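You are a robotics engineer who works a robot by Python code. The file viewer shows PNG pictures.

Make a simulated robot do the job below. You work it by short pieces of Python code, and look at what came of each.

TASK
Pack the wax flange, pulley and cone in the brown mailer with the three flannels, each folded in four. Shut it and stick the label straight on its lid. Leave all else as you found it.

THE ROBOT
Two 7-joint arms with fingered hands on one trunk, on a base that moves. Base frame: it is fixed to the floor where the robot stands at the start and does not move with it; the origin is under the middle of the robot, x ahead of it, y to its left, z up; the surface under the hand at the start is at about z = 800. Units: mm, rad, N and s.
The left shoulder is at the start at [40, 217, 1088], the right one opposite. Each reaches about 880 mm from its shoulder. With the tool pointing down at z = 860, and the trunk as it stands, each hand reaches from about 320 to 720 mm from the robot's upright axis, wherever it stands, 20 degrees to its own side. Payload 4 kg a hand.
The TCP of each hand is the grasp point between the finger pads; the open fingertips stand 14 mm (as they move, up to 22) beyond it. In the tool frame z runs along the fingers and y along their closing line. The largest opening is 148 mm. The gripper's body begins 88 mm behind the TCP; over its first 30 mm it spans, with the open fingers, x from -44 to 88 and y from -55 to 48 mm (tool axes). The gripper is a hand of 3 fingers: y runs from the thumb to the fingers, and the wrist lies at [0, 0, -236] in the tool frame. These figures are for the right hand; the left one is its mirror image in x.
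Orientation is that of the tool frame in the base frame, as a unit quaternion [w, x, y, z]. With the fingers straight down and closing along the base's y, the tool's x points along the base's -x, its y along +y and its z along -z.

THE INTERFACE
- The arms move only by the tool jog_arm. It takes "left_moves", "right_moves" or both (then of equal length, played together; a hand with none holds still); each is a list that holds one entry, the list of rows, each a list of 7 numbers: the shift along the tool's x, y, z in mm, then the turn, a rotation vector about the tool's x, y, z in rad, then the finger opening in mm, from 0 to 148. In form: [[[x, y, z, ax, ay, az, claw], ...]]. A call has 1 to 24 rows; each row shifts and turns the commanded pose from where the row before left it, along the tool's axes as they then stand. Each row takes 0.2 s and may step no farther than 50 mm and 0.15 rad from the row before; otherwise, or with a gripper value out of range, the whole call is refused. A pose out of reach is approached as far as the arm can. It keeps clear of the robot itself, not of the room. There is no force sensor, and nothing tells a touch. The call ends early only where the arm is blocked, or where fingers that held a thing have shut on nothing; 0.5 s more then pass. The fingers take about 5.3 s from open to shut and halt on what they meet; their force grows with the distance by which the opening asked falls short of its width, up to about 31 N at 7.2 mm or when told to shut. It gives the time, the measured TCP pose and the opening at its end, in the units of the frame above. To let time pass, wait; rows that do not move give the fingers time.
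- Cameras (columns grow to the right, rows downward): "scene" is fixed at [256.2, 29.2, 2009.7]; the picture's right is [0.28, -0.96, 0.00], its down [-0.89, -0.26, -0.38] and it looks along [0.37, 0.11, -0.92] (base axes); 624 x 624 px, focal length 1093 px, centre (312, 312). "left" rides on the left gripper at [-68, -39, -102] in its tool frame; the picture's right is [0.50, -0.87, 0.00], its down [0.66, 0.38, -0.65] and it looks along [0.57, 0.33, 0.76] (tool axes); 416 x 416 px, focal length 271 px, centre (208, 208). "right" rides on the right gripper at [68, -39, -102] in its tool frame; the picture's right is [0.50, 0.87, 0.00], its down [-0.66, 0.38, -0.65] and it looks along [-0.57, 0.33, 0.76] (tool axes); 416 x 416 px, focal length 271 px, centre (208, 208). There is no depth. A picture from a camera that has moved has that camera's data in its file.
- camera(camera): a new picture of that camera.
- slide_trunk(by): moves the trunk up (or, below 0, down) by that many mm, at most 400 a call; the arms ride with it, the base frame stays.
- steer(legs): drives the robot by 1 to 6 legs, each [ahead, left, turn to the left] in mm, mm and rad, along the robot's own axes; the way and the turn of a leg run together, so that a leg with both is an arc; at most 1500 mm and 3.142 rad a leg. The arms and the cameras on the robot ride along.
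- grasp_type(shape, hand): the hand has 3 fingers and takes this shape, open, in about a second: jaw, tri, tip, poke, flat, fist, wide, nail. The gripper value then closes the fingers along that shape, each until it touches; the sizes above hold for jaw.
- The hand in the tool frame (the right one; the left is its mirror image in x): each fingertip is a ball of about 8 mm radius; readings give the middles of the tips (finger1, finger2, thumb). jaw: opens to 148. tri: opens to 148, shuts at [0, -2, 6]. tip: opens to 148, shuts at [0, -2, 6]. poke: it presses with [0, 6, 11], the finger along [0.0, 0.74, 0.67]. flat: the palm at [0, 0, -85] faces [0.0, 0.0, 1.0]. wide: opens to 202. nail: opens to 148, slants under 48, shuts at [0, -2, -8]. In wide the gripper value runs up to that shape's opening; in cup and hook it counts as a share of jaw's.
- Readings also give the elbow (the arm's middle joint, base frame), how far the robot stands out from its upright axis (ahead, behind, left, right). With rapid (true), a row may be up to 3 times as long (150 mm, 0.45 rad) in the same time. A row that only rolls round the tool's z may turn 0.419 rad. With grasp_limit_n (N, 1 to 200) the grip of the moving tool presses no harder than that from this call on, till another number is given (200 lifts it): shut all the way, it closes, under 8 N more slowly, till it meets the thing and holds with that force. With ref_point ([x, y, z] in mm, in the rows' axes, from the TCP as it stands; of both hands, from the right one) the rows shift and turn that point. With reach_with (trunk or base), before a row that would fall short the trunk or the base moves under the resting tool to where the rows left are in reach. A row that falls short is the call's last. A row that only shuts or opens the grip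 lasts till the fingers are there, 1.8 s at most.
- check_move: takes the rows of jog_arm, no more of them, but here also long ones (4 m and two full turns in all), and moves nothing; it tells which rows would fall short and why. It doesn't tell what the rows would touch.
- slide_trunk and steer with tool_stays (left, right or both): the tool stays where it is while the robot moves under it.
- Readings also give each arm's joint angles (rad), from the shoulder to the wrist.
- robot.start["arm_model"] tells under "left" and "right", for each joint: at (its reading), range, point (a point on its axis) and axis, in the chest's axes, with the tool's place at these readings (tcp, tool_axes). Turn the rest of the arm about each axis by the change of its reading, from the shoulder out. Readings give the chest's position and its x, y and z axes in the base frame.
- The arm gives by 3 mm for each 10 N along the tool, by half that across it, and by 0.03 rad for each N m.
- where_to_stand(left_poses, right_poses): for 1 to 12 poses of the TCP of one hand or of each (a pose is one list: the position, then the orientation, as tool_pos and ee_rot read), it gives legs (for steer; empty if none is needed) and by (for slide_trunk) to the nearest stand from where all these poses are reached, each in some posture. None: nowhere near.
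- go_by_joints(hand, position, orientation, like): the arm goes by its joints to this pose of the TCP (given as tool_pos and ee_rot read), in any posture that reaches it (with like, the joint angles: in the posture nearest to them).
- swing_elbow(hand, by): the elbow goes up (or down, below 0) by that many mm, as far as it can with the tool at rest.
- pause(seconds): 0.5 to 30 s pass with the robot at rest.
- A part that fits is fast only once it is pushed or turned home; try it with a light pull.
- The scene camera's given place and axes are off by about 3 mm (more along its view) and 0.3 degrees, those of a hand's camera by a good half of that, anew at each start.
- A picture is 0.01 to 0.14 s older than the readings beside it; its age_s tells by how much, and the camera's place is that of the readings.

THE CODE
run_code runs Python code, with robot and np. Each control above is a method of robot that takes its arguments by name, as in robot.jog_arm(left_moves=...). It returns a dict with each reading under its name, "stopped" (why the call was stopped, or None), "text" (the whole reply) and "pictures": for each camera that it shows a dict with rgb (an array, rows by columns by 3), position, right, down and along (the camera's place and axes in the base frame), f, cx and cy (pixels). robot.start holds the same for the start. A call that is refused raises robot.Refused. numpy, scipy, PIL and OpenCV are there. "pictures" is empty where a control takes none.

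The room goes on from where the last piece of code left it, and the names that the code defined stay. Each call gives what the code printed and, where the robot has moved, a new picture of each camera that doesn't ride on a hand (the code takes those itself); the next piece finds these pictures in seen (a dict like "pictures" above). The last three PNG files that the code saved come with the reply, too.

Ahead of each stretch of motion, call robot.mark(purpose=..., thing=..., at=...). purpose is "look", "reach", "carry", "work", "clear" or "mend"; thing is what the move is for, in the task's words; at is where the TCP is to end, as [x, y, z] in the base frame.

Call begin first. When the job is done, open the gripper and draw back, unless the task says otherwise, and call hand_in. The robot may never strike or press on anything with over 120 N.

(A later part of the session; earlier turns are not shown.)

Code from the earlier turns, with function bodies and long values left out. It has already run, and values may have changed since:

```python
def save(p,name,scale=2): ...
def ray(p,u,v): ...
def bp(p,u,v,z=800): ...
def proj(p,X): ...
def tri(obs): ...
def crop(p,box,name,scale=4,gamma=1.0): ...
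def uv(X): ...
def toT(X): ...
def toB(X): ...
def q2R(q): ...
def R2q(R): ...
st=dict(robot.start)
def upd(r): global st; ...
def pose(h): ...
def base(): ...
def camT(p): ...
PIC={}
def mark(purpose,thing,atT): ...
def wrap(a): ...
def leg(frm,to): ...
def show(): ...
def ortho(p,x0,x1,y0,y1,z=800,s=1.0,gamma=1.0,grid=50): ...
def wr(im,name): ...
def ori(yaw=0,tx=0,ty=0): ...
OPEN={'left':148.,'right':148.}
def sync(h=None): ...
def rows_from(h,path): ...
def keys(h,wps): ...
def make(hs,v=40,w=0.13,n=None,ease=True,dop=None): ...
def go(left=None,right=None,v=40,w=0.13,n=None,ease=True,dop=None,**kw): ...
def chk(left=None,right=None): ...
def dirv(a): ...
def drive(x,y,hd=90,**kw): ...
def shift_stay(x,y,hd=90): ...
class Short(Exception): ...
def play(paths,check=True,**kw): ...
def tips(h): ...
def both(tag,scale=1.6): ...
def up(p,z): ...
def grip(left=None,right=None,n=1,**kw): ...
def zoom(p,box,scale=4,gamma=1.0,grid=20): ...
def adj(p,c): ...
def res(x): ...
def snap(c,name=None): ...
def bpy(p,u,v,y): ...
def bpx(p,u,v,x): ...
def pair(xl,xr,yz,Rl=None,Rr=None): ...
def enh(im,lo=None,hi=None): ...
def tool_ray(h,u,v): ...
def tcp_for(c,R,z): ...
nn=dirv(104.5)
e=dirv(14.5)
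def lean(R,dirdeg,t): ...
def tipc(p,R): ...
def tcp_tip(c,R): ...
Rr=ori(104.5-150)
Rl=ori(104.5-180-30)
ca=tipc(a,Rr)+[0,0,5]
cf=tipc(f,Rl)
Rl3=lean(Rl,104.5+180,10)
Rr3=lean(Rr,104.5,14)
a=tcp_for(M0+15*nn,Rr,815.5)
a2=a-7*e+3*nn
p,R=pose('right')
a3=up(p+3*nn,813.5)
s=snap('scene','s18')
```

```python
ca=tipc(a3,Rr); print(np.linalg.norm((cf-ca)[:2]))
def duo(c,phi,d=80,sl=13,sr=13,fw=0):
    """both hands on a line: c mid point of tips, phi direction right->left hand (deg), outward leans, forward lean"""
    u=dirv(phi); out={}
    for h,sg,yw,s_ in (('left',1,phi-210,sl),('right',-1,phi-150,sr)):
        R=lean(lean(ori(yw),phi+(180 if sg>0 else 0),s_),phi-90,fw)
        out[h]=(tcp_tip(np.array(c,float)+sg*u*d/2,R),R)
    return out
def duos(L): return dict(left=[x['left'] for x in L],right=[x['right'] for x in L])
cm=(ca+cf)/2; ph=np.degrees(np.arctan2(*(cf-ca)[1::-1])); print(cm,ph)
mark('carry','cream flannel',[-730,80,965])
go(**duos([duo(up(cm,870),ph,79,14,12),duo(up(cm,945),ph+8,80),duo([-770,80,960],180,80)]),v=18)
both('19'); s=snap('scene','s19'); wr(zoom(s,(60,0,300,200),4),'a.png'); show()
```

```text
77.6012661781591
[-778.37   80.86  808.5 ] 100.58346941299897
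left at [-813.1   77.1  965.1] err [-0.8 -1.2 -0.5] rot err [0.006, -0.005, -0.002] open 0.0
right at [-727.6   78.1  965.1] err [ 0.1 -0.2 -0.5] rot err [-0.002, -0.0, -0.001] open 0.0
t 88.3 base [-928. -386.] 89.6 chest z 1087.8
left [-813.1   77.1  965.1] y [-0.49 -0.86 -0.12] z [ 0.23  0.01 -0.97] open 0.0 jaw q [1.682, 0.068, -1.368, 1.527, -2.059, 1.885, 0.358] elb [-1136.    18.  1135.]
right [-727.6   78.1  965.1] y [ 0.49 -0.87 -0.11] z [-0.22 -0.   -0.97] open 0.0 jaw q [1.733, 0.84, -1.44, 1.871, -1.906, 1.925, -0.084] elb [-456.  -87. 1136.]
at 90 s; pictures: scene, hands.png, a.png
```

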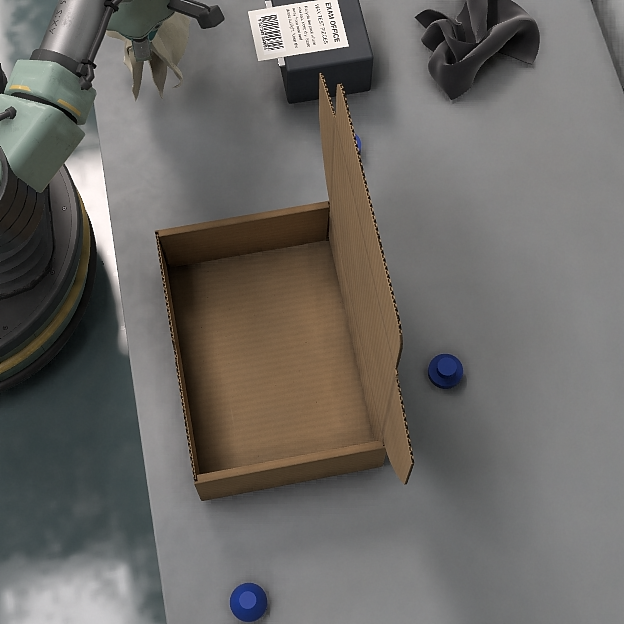

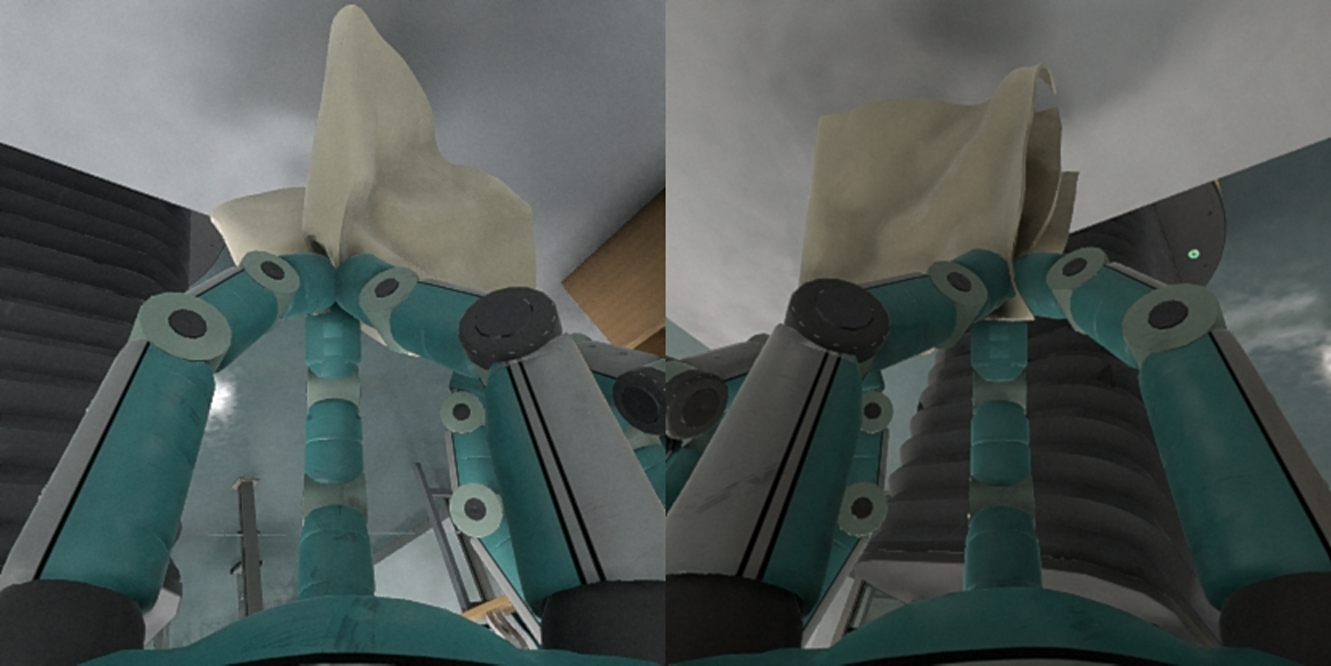

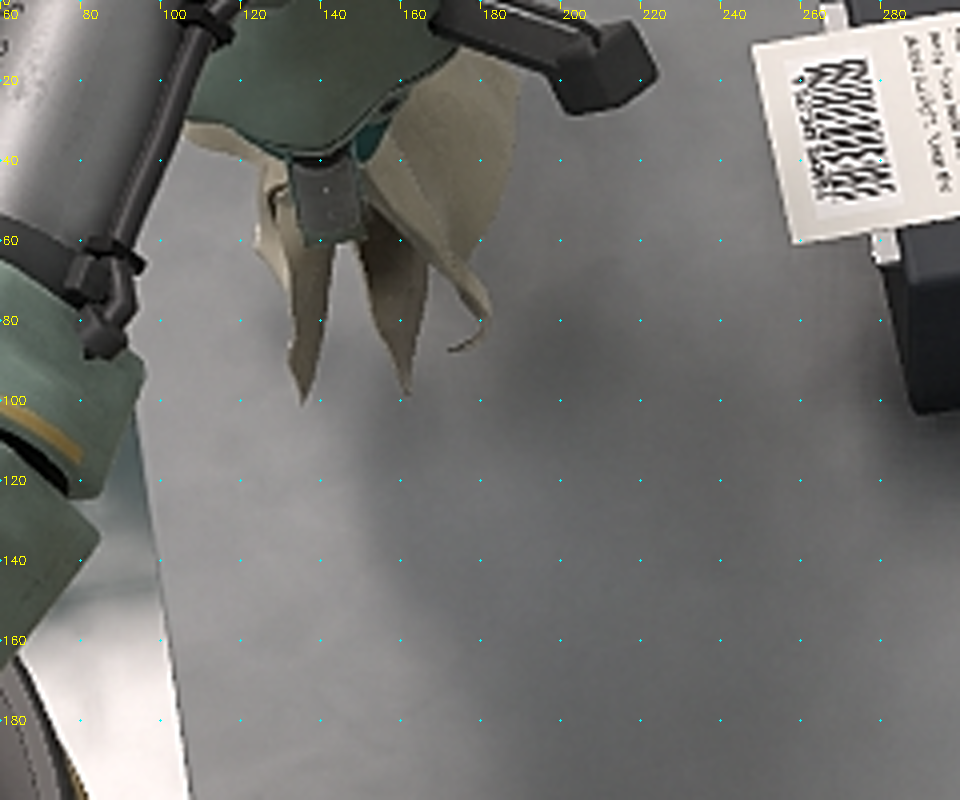

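```python
mark('carry','cream flannel',[-328,-5,965])
go(**duos([duo([-790,-8,960],180,80,fw=12)]),v=25)
b=base(); drive(b[0]+422,b[1],90); show()
both('20'); s=snap('scene','s20')
```

```text
left at [-833.   -12.9  965.3] err [-0.7 -2.1  0.2] rot err [-0.002, 0.001, 0.002] open 0.0
right at [-747.8  -10.7  964.7] err [-0.1  0.1 -0.4] rot err [0.001, 0.002, 0.004] open 0.0
t 95.6 base [-505. -384.] 90.6 chest z 1087.6
left [-416.   -10.   964.7] y [-0.47 -0.83 -0.29] z [ 0.22  0.2  -0.95] open 0.0 jaw q [1.7, 0.101, -1.342, 2.044, -2.258, 1.943, 0.778] elb [-734.   16. 1143.]
right [-331.5   -7.1  964.5] y [ 0.5  -0.82 -0.29] z [-0.23  0.2  -0.95] open 0.0 jaw q [1.709, 0.949, -1.307, 2.389, -1.998, 1.831, 0.337] elb [ -12. -109. 1129.]
at 96 s; pictures: scene, hands.png
```

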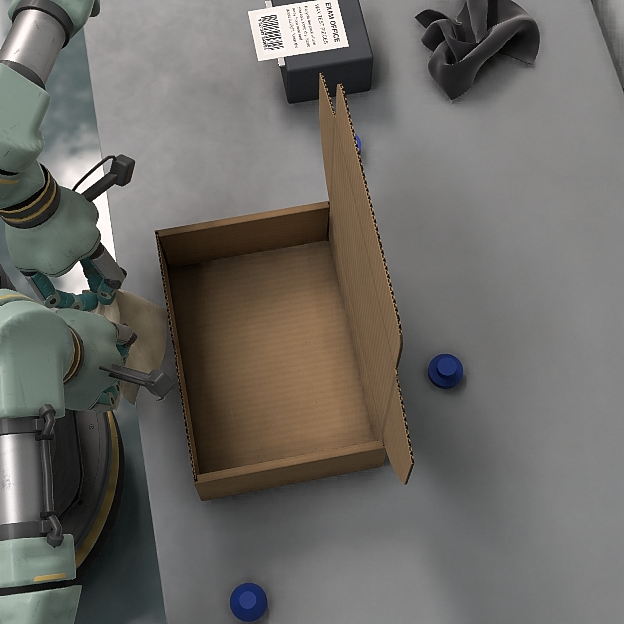

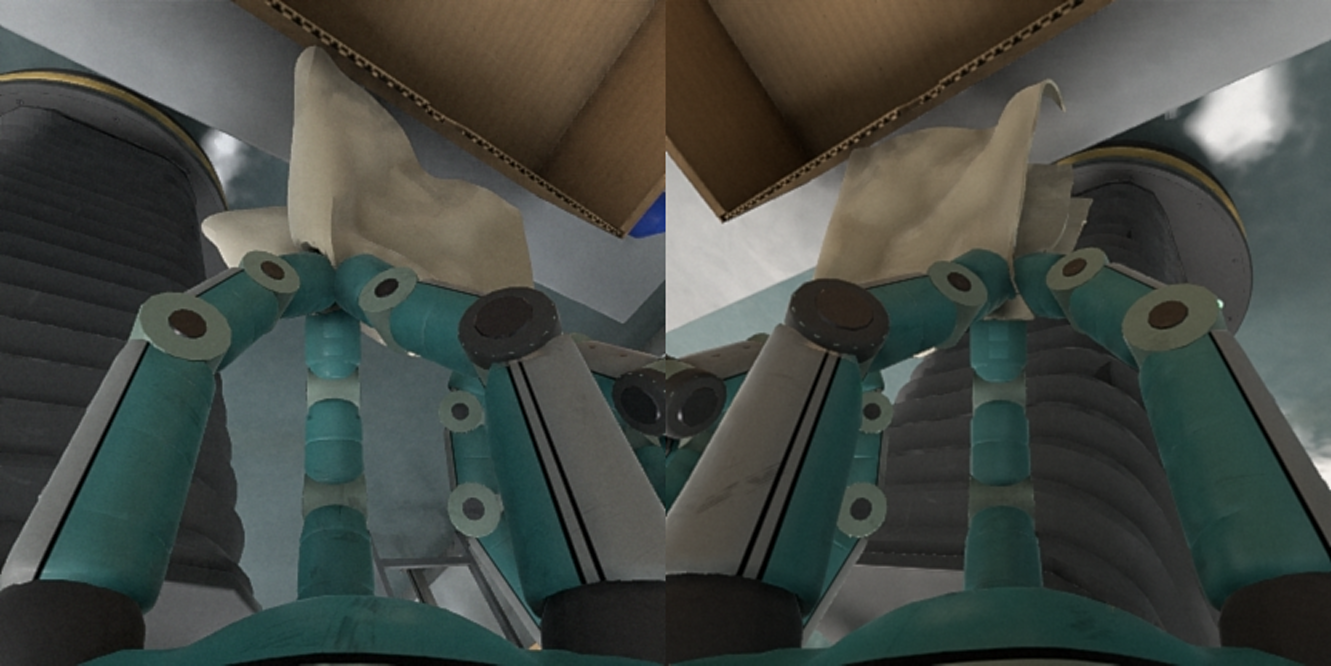

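```python
XC=-369
mark('carry','cream flannel',[XC+40,160,842])
go(**duos([duo([XC,y,z],180,80,fw=f) for y,z,f in [(8,925,12),(70,915,12),(120,884,13),(160,838,14)]]),v=16)
both('21'); s=snap('scene','s21'); wr(zoom(s,(130,180,420,520),3),'a.png')
```

```text
left at [-412.   157.2  843.4] err [-0.7  0.2  0.4] rot err [0.001, -0.003, -0.004] open 0.0
right at [-327.5  157.2  843.3] err [-0.8  0.2  0.3] rot err [0.001, -0.003, 0.003] open 0.0
at 99 s; pictures: scene, hands.png, a.png
```

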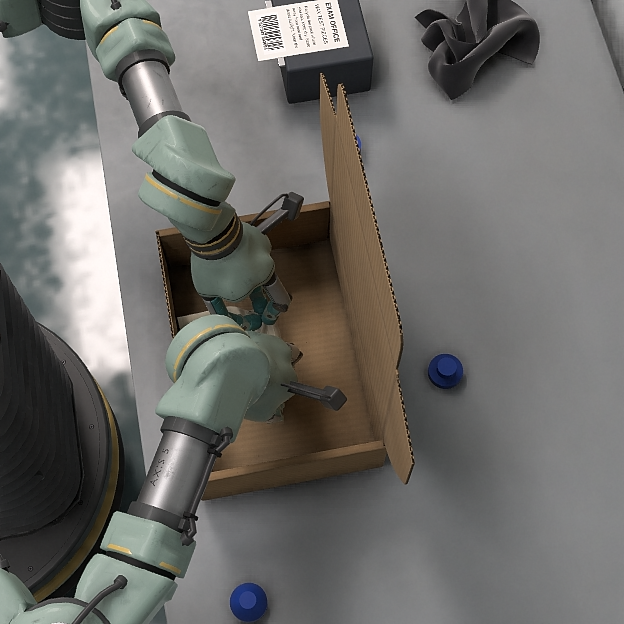

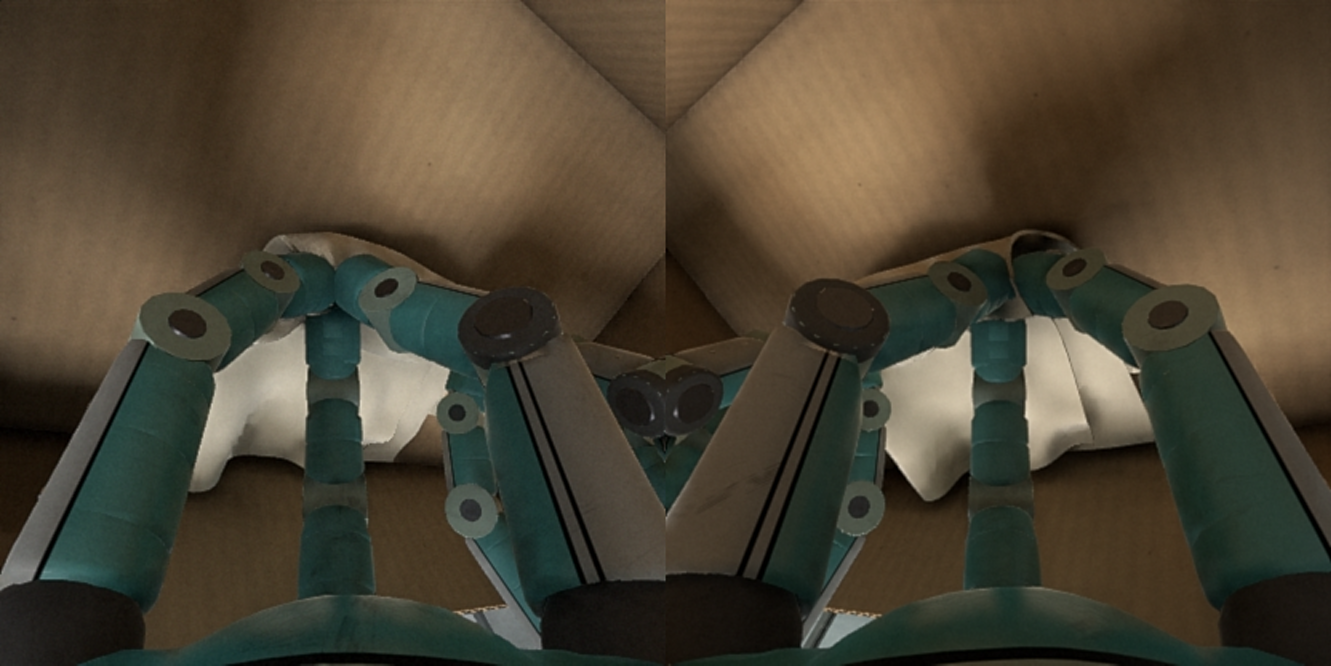

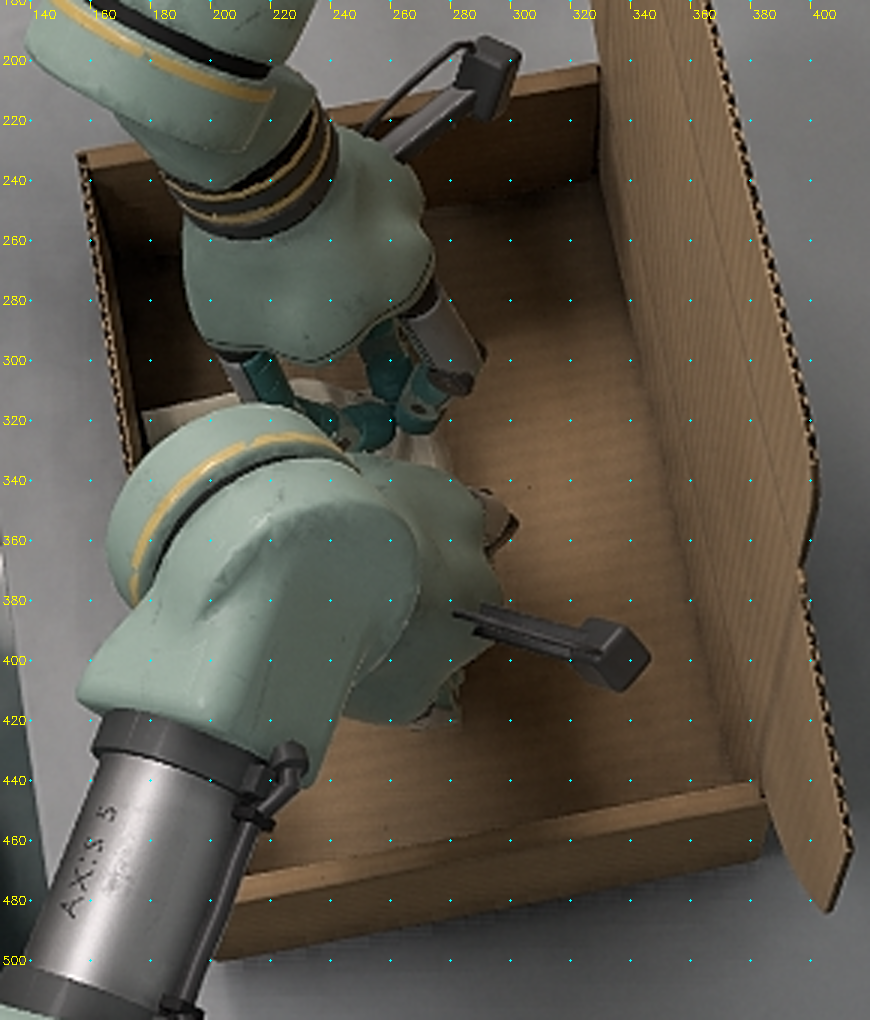

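```python
mark('carry','cream flannel',[XC+40,190,826])
go(**duos([duo([XC,192,821],180,80,fw=17)]),v=10)
mark('clear','cream flannel',[XC+110,120,960])
grip(24,24)
d1=duo([XC,186,860],180,86,fw=16); d2=duo([XC,130,950],180,200,8,8,fw=10)
go([d1['left']+(26,),d2['left']+(50,)],[d1['right']+(26,),d2['right']+(50,)],v=22)
both('22'); s=snap('scene','s22'); wr(np.hstack([enh(ortho(PIC[k],-520,-220,40,270,z=808,s=2.3,grid=20)) for k in ('l22','r22')]),'c.png')
```

```text
left at [-411.3  189.8  826.3] err [-0.   1.1  0.4] rot err [0.002, -0.003, -0.001] open 0.0
right at [-327.3  188.3  825.8] err [-0.6 -0.4 -0.1] rot err [0.003, -0.003, 0.002] open 0.0
left at [-411.3  190.2  825.8] err [ 0.   1.5 -0.1] rot err [0.002, -0.003, -0.001] open 25.6
right at [-327.5  188.9  826.2] err [-0.8  0.2  0.3] rot err [0.003, -0.003, 0.002] open 20.8
left at [-471.4  128.5  955.1] err [-0.6  1.2 -0.3] rot err [0.005, -0.004, -0.001] open 50.4
right at [-268.2  127.2  955.4] err [-1.  -0.1 -0. ] rot err [-0.001, -0.003, -0.003] open 50.4
at 106 s; pictures: scene, hands.png, c.png
```

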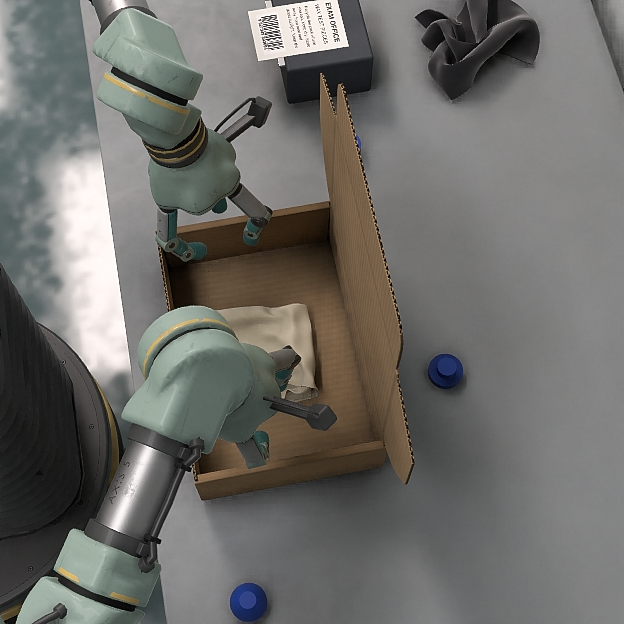

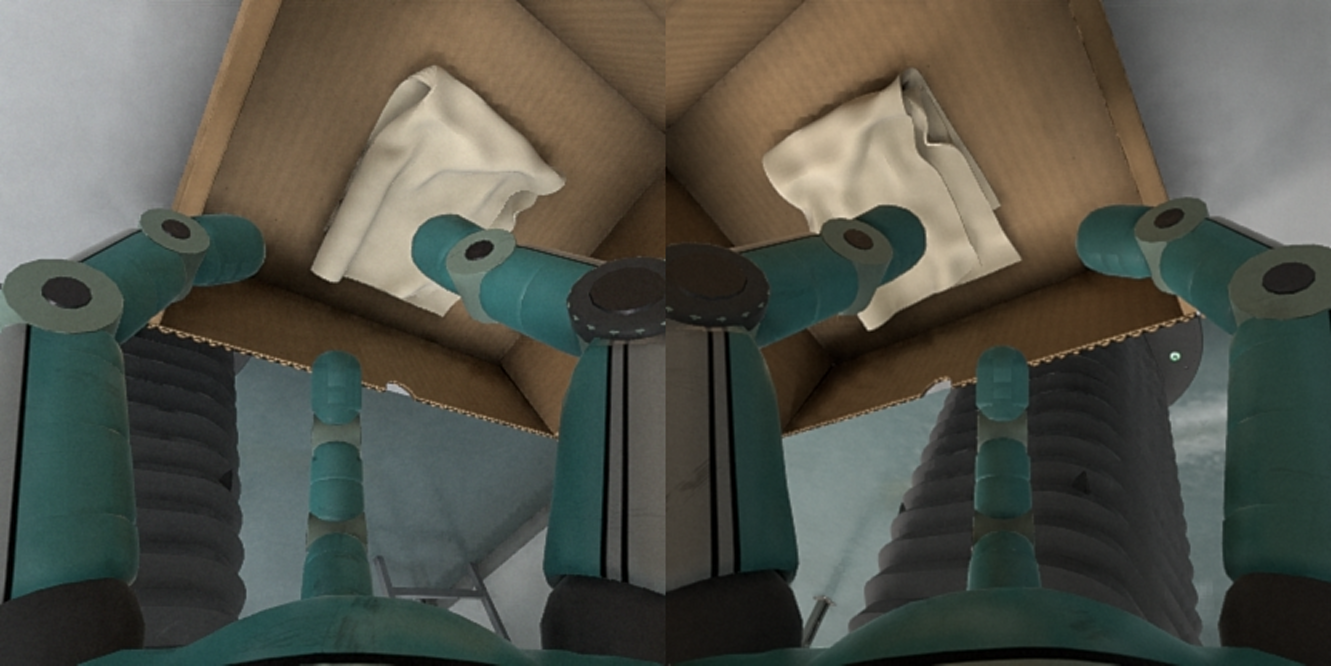

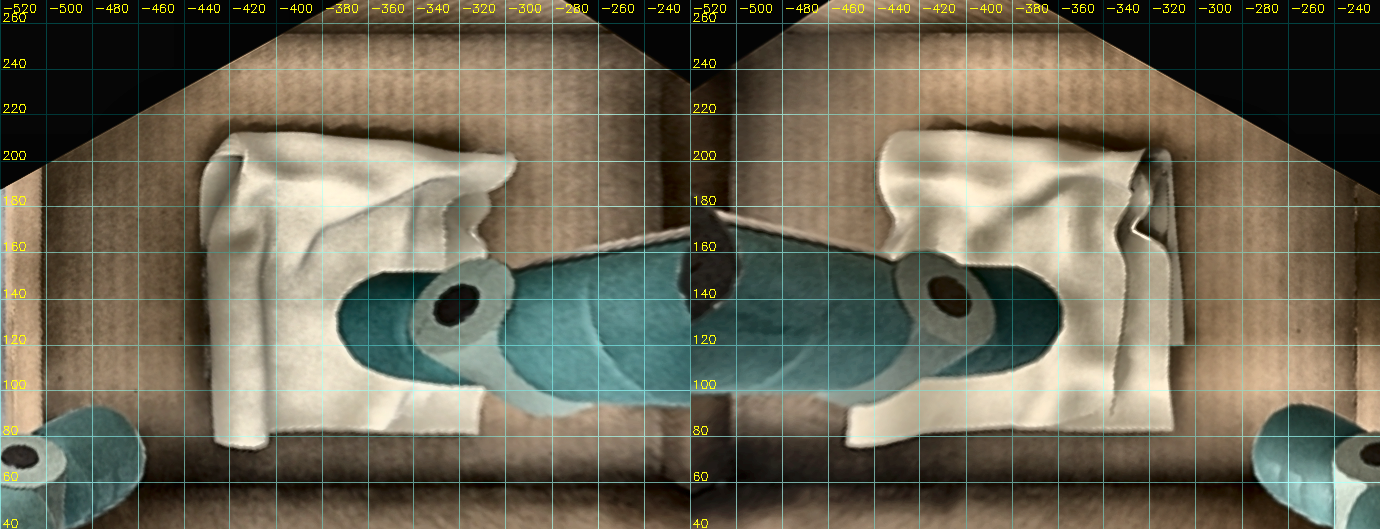

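```python
wr(np.hstack([enh(zoom(PIC['l22'],(185,30,365,215),4,grid=10)),enh(zoom(PIC['r22'],(50,30,230,215),4,grid=10))]),'b.png')
wr(enh(zoom(PIC['s22'],(200,290,340,420),6,grid=10)),'a.png')
```

```text
at 106 s; pictures: b.png, a.png
```

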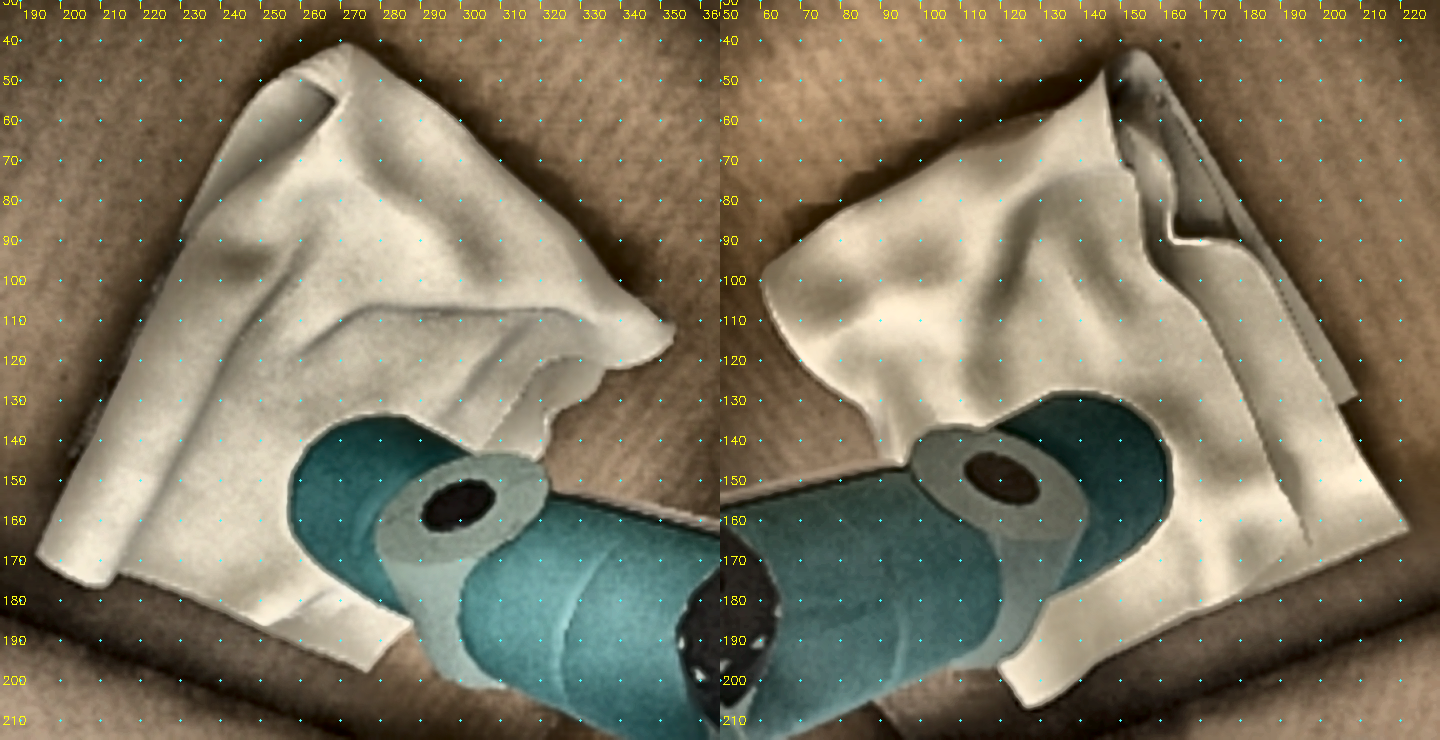

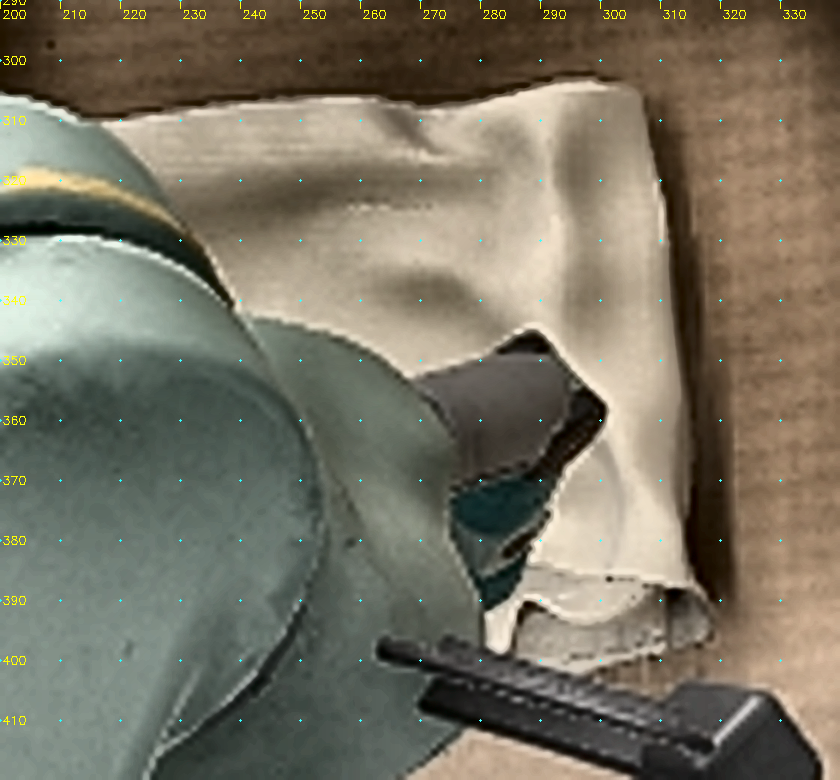

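```python
def rad(o): return (o+14)/2
R0=ori(0)
o1,o2=84,52
c1=np.array([-375,95+rad(o1)/2,0]); ty=c1[1]+rad(o1); c2=np.array([-375,ty-rad(o2),0]); print(c1,c2,ty)
a=tcp_for(c1,R0,818)
mark('mend','cream flannel',a)
go([(up(a,900),R0,75),(up(a,845),None,o1),(a,)],[([-205,125,955],ori(15,-6,6),110),(None,),(None,)],v=20,dop=8)
print(tips('left'))
both('23'); wr(np.hstack([enh(ortho(PIC[k],-520,-220,40,270,z=806,s=2.3,grid=20)) for k in ('l23','r23')]),'c.png')
```

```text
[-375.   119.5    0. ] [-375.   135.5    0. ] 168.5
left at [-375.2  118.7  820.2] err [-0.2  1.2  2.2] rot err [-0.002, 0.0, -0.002] open 82.8
right at [-205.8  124.9  955.1] err [-0.8 -0.1  0.1] rot err [0.001, -0.001, 0.0] open 108.8
[[-417.05   94.21  815.47]
 [-332.35   94.94  813.83]
 [-374.9   169.22  814.4 ]]
at 109 s; pictures: scene, hands.png, c.png
```

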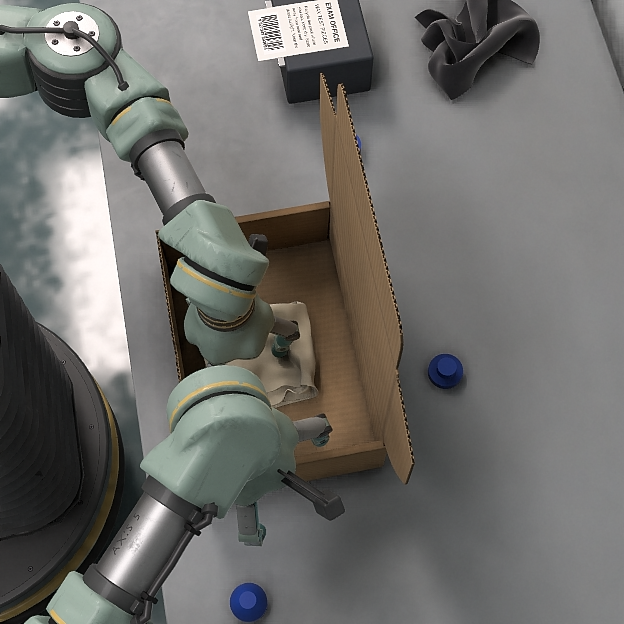

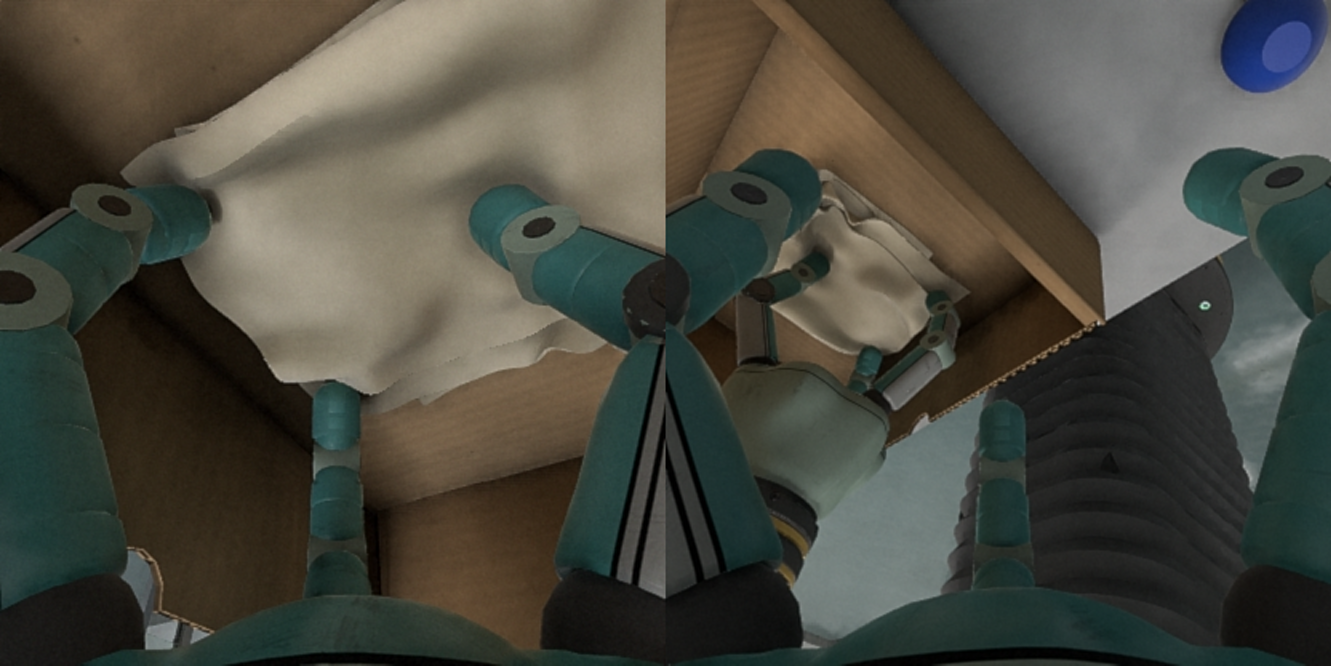

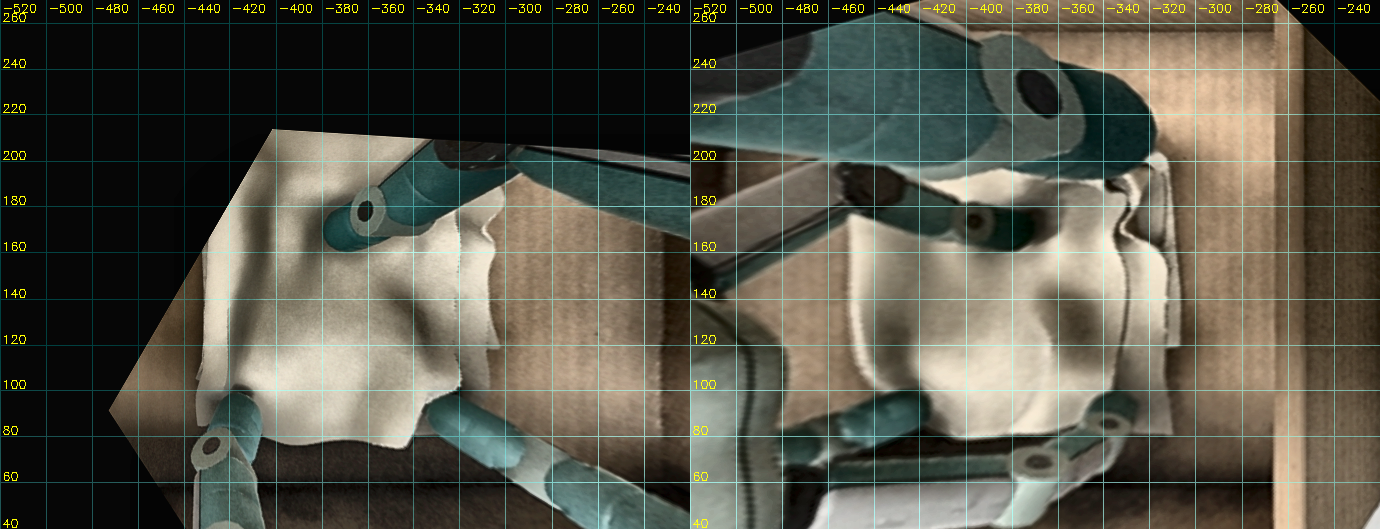

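```python
o2=56; c2=np.array([-375,ty-rad(o2),0]); b=tcp_for(c2,R0,818.5)
mark('mend','cream flannel',b)
go([(b,None,o2)],None,n=6,ease=False); print(tips('left'))
both('24'); wr(np.hstack([enh(ortho(PIC[k],-520,-220,40,270,z=806,s=2.3,grid=20)) for k in ('l24','r24')]),'c.png')
```

```text
left at [-375.   132.8  820.5] err [-0.   1.3  2. ] rot err [-0.002, -0.001, -0.0] open 61.6
[[-403.24  115.11  815.6 ]
 [-343.94  114.41  814.79]
 [-375.44  174.71  814.2 ]]
at 111 s; pictures: scene, hands.png, c.png
```

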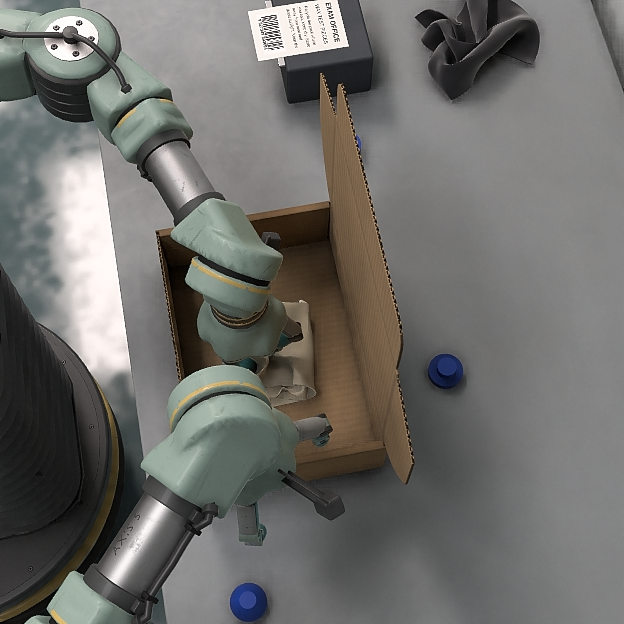

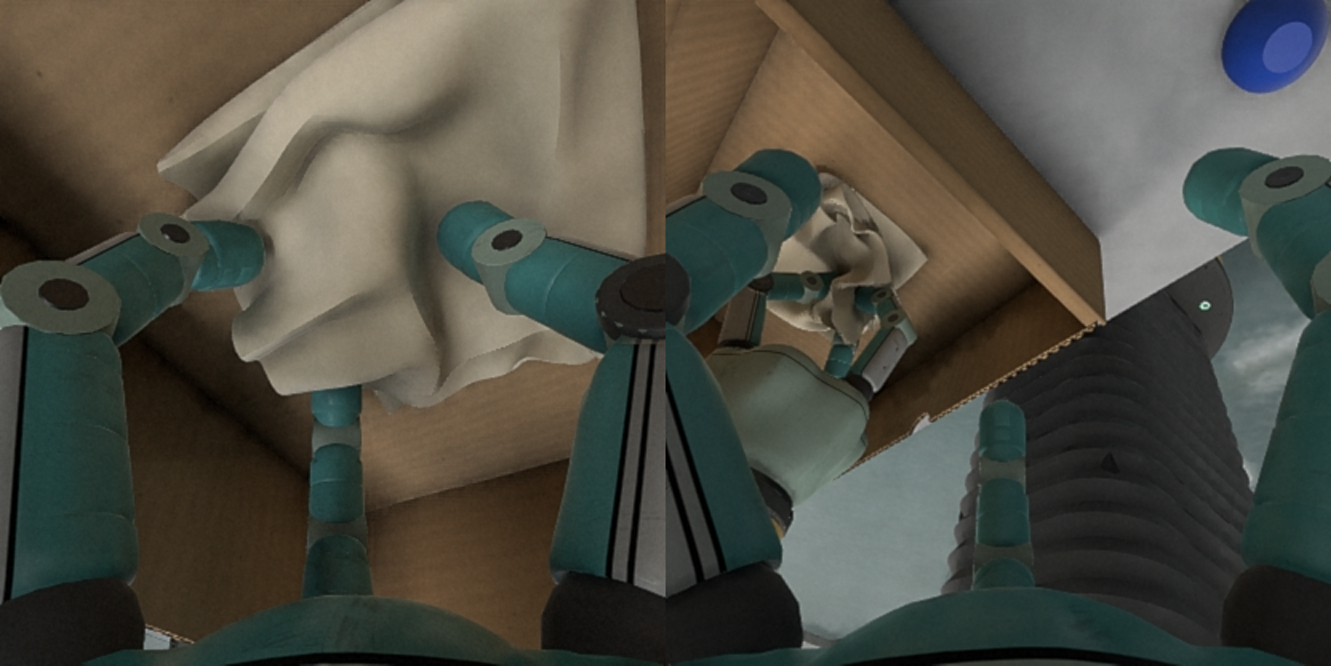

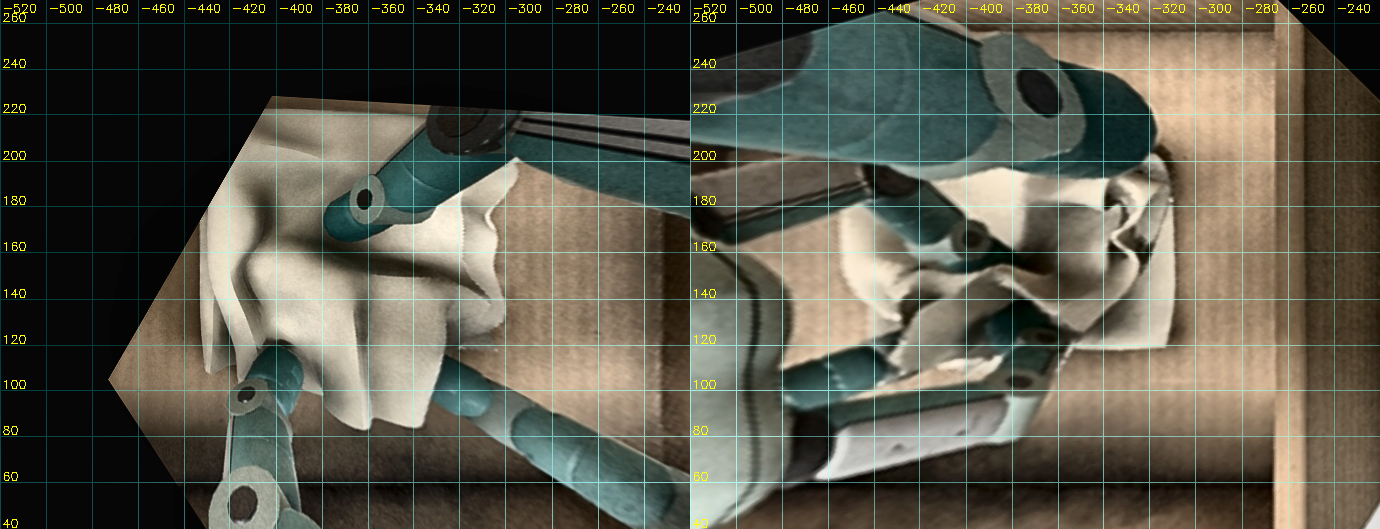

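```python
b2=b+[0,11,0]; b2[2]=819
mark('mend','cream flannel',b2)
go([(up(b,827),),(up(b2,827),),(b2,)],None,n=4,ease=False)
o3=92; b3=b2+[0,(rad(o3)-rad(60))/2,0.3]
go([(b3,None,o3)],None,n=8,ease=False); print(tips('left'))
both('25a')
mark('clear','cream flannel',[-480,125,950])
go([(up(b3,850),),([-420,135,925],),([-480,125,950],ori(-10,6,6),110)],None,v=25)
both('25'); wr(np.hstack([enh(ortho(PIC[k],-520,-220,40,270,z=806,s=2.3,grid=20)) for k in ('l25','r25')]),'c.png')
```

```text
left at [-374.9  143.6  821.3] err [0.1 1.1 2.3] rot err [-0.001, -0.004, -0.0] open 20.4
left at [-375.7  151.3  820.2] err [-0.7  0.8  0.9] rot err [-0.002, 0.0, -0.0] open 62.2
[[-408.16  132.14  816.35]
 [-353.15  139.24  818.81]
 [-376.25  188.44  816.63]]
left at [-480.3  125.7  949.7] err [-0.3  0.7 -0.3] rot err [-0.001, -0.002, -0.004] open 105.2
at 118 s; pictures: scene, hands.png, c.png
```

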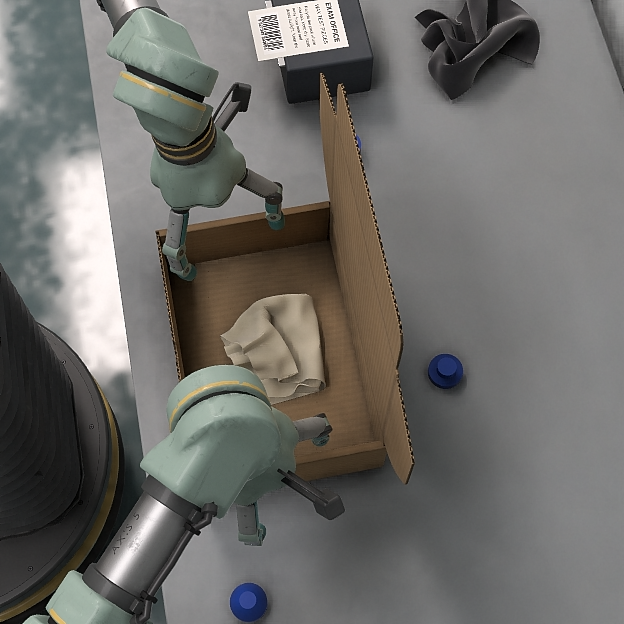

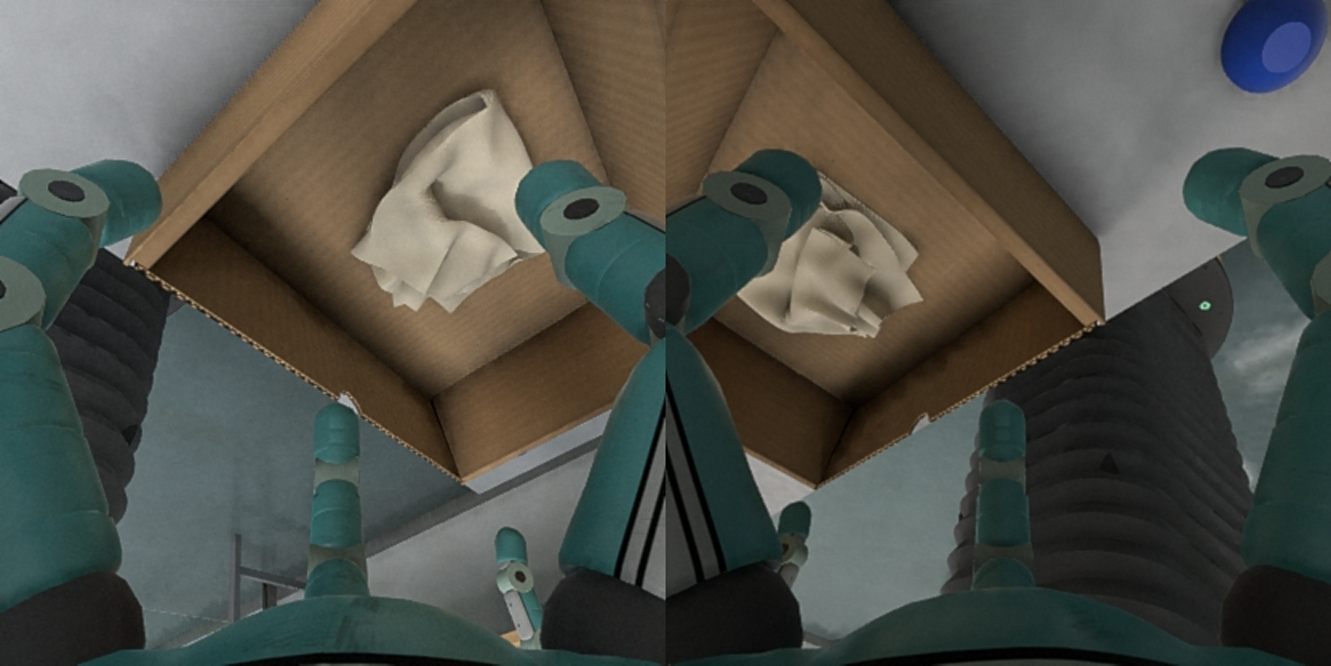

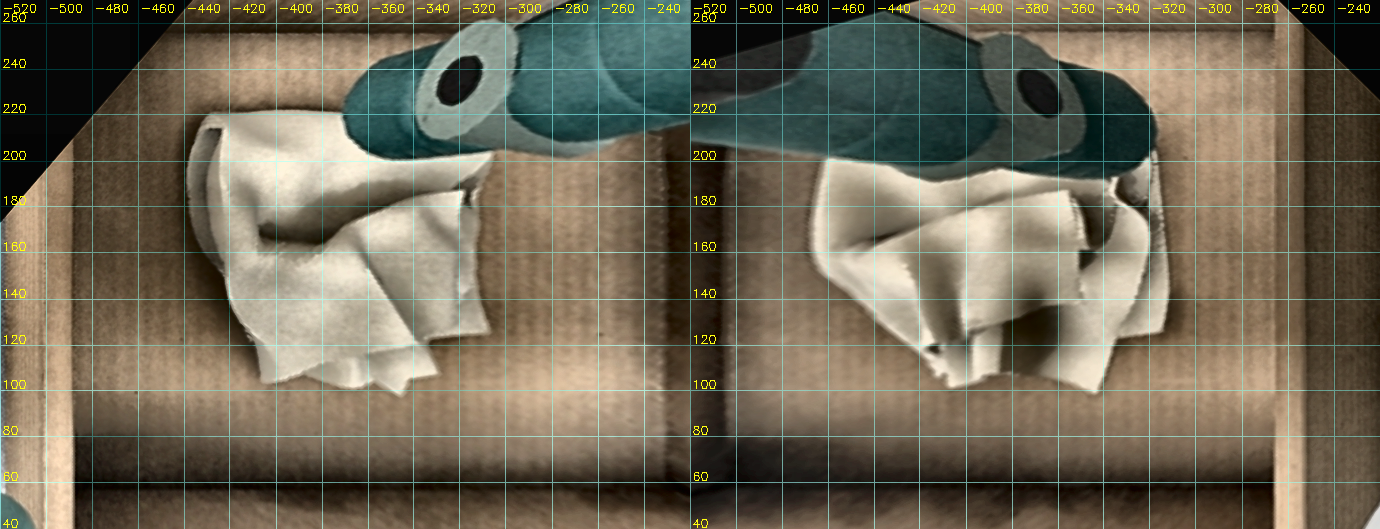

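```python
wr(np.hstack([enh(zoom(PIC['l25'],(215,100,335,210),5,grid=10)),enh(zoom(PIC['r25'],(45,105,165,215),5,grid=10))]),'b.png')
wr(enh(zoom(PIC['s25'],(210,285,340,415),6,grid=10)),'a.png')
```

```text
Traceback (most recent call last):
  File "code41", line 3, in <module>
    wr(enh(zoom(PIC['s25'],(210,285,340,415),6,grid=10)),'a.png')
                ~~~^^^^^^^
KeyError: 's25'
at 118 s; pictures: b.png
```

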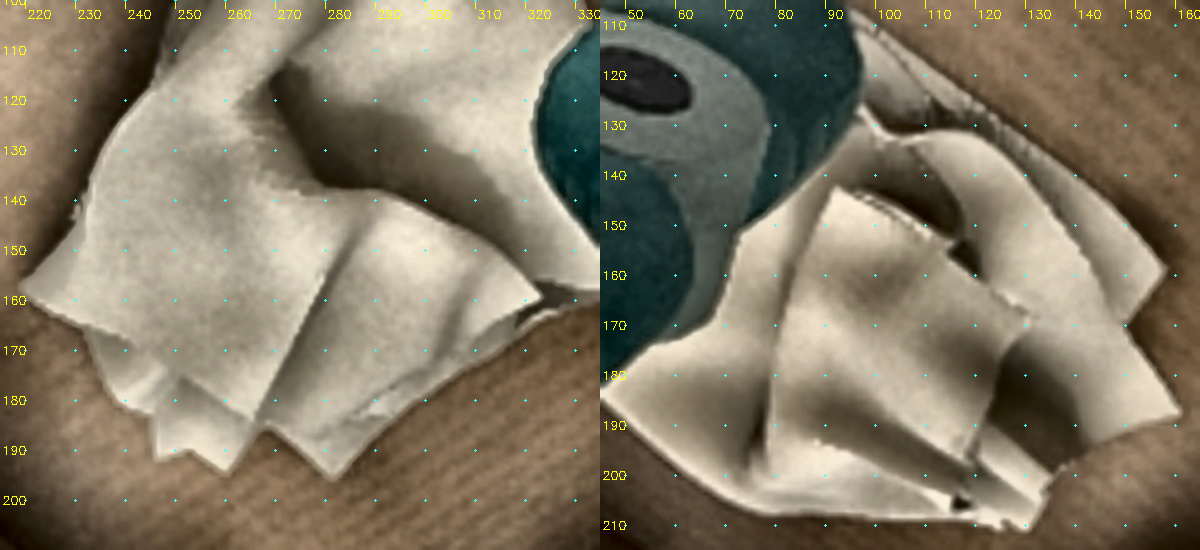

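```python
s=snap('scene','s25'); l25,r25=PIC['l25'],PIC['r25']
for n,(a_,b_) in dict(L1=((289,183),(131,169)),L2=((246,192),(161,187.5)),L4=((281,196),(158,159)),ridge=((321,159),(92,142)),pl=((266,184),(119,197)),pl2=((261,194),(131,210)),fl=((219,157),(121,210))).items(): print(n,tri([(l25,*a_),(r25,*b_)]))
wr(enh(zoom(s,(210,285,340,415),6,grid=10)),'a.png')
wr(np.hstack([enh(ortho(PIC[k],-420,-290,80,210,z=z,s=3.5,grid=20)) for k,z in (('l25',820),('r25',820),('s25',820))]),'c.png')
```

```text
L1 (array([-335.57,  142.4 ,  823.98]), [array([-1. ,  0.8]), array([-1. , -0.9])])
L2 (array([-345.01,   98.13,  804.5 ]), [array([ 0.5, -0.5]), array([0.5, 0.6])])
L4 (array([-312.4 ,  126.24,  810.33]), [array([ 0.4, -0.3]), array([0.4, 0.4])])
ridge (array([-339.37,  185.18,  825.23]), [array([ 1.1, -0.7]), array([1.1, 0.8])])
pl (array([-366.38,  128.85,  837.88]), [array([ 1.3, -1.2]), array([1.2, 1.2])])
pl2 (array([-363.95,  115.06,  844.24]), [array([-1.7,  1.7]), array([-1.6, -1.6])])
fl (array([-410.55,  109.08,  811.8 ]), [array([ 2.2, -2.2]), array([1.7, 1.8])])
at 118 s; pictures: a.png, c.png
```

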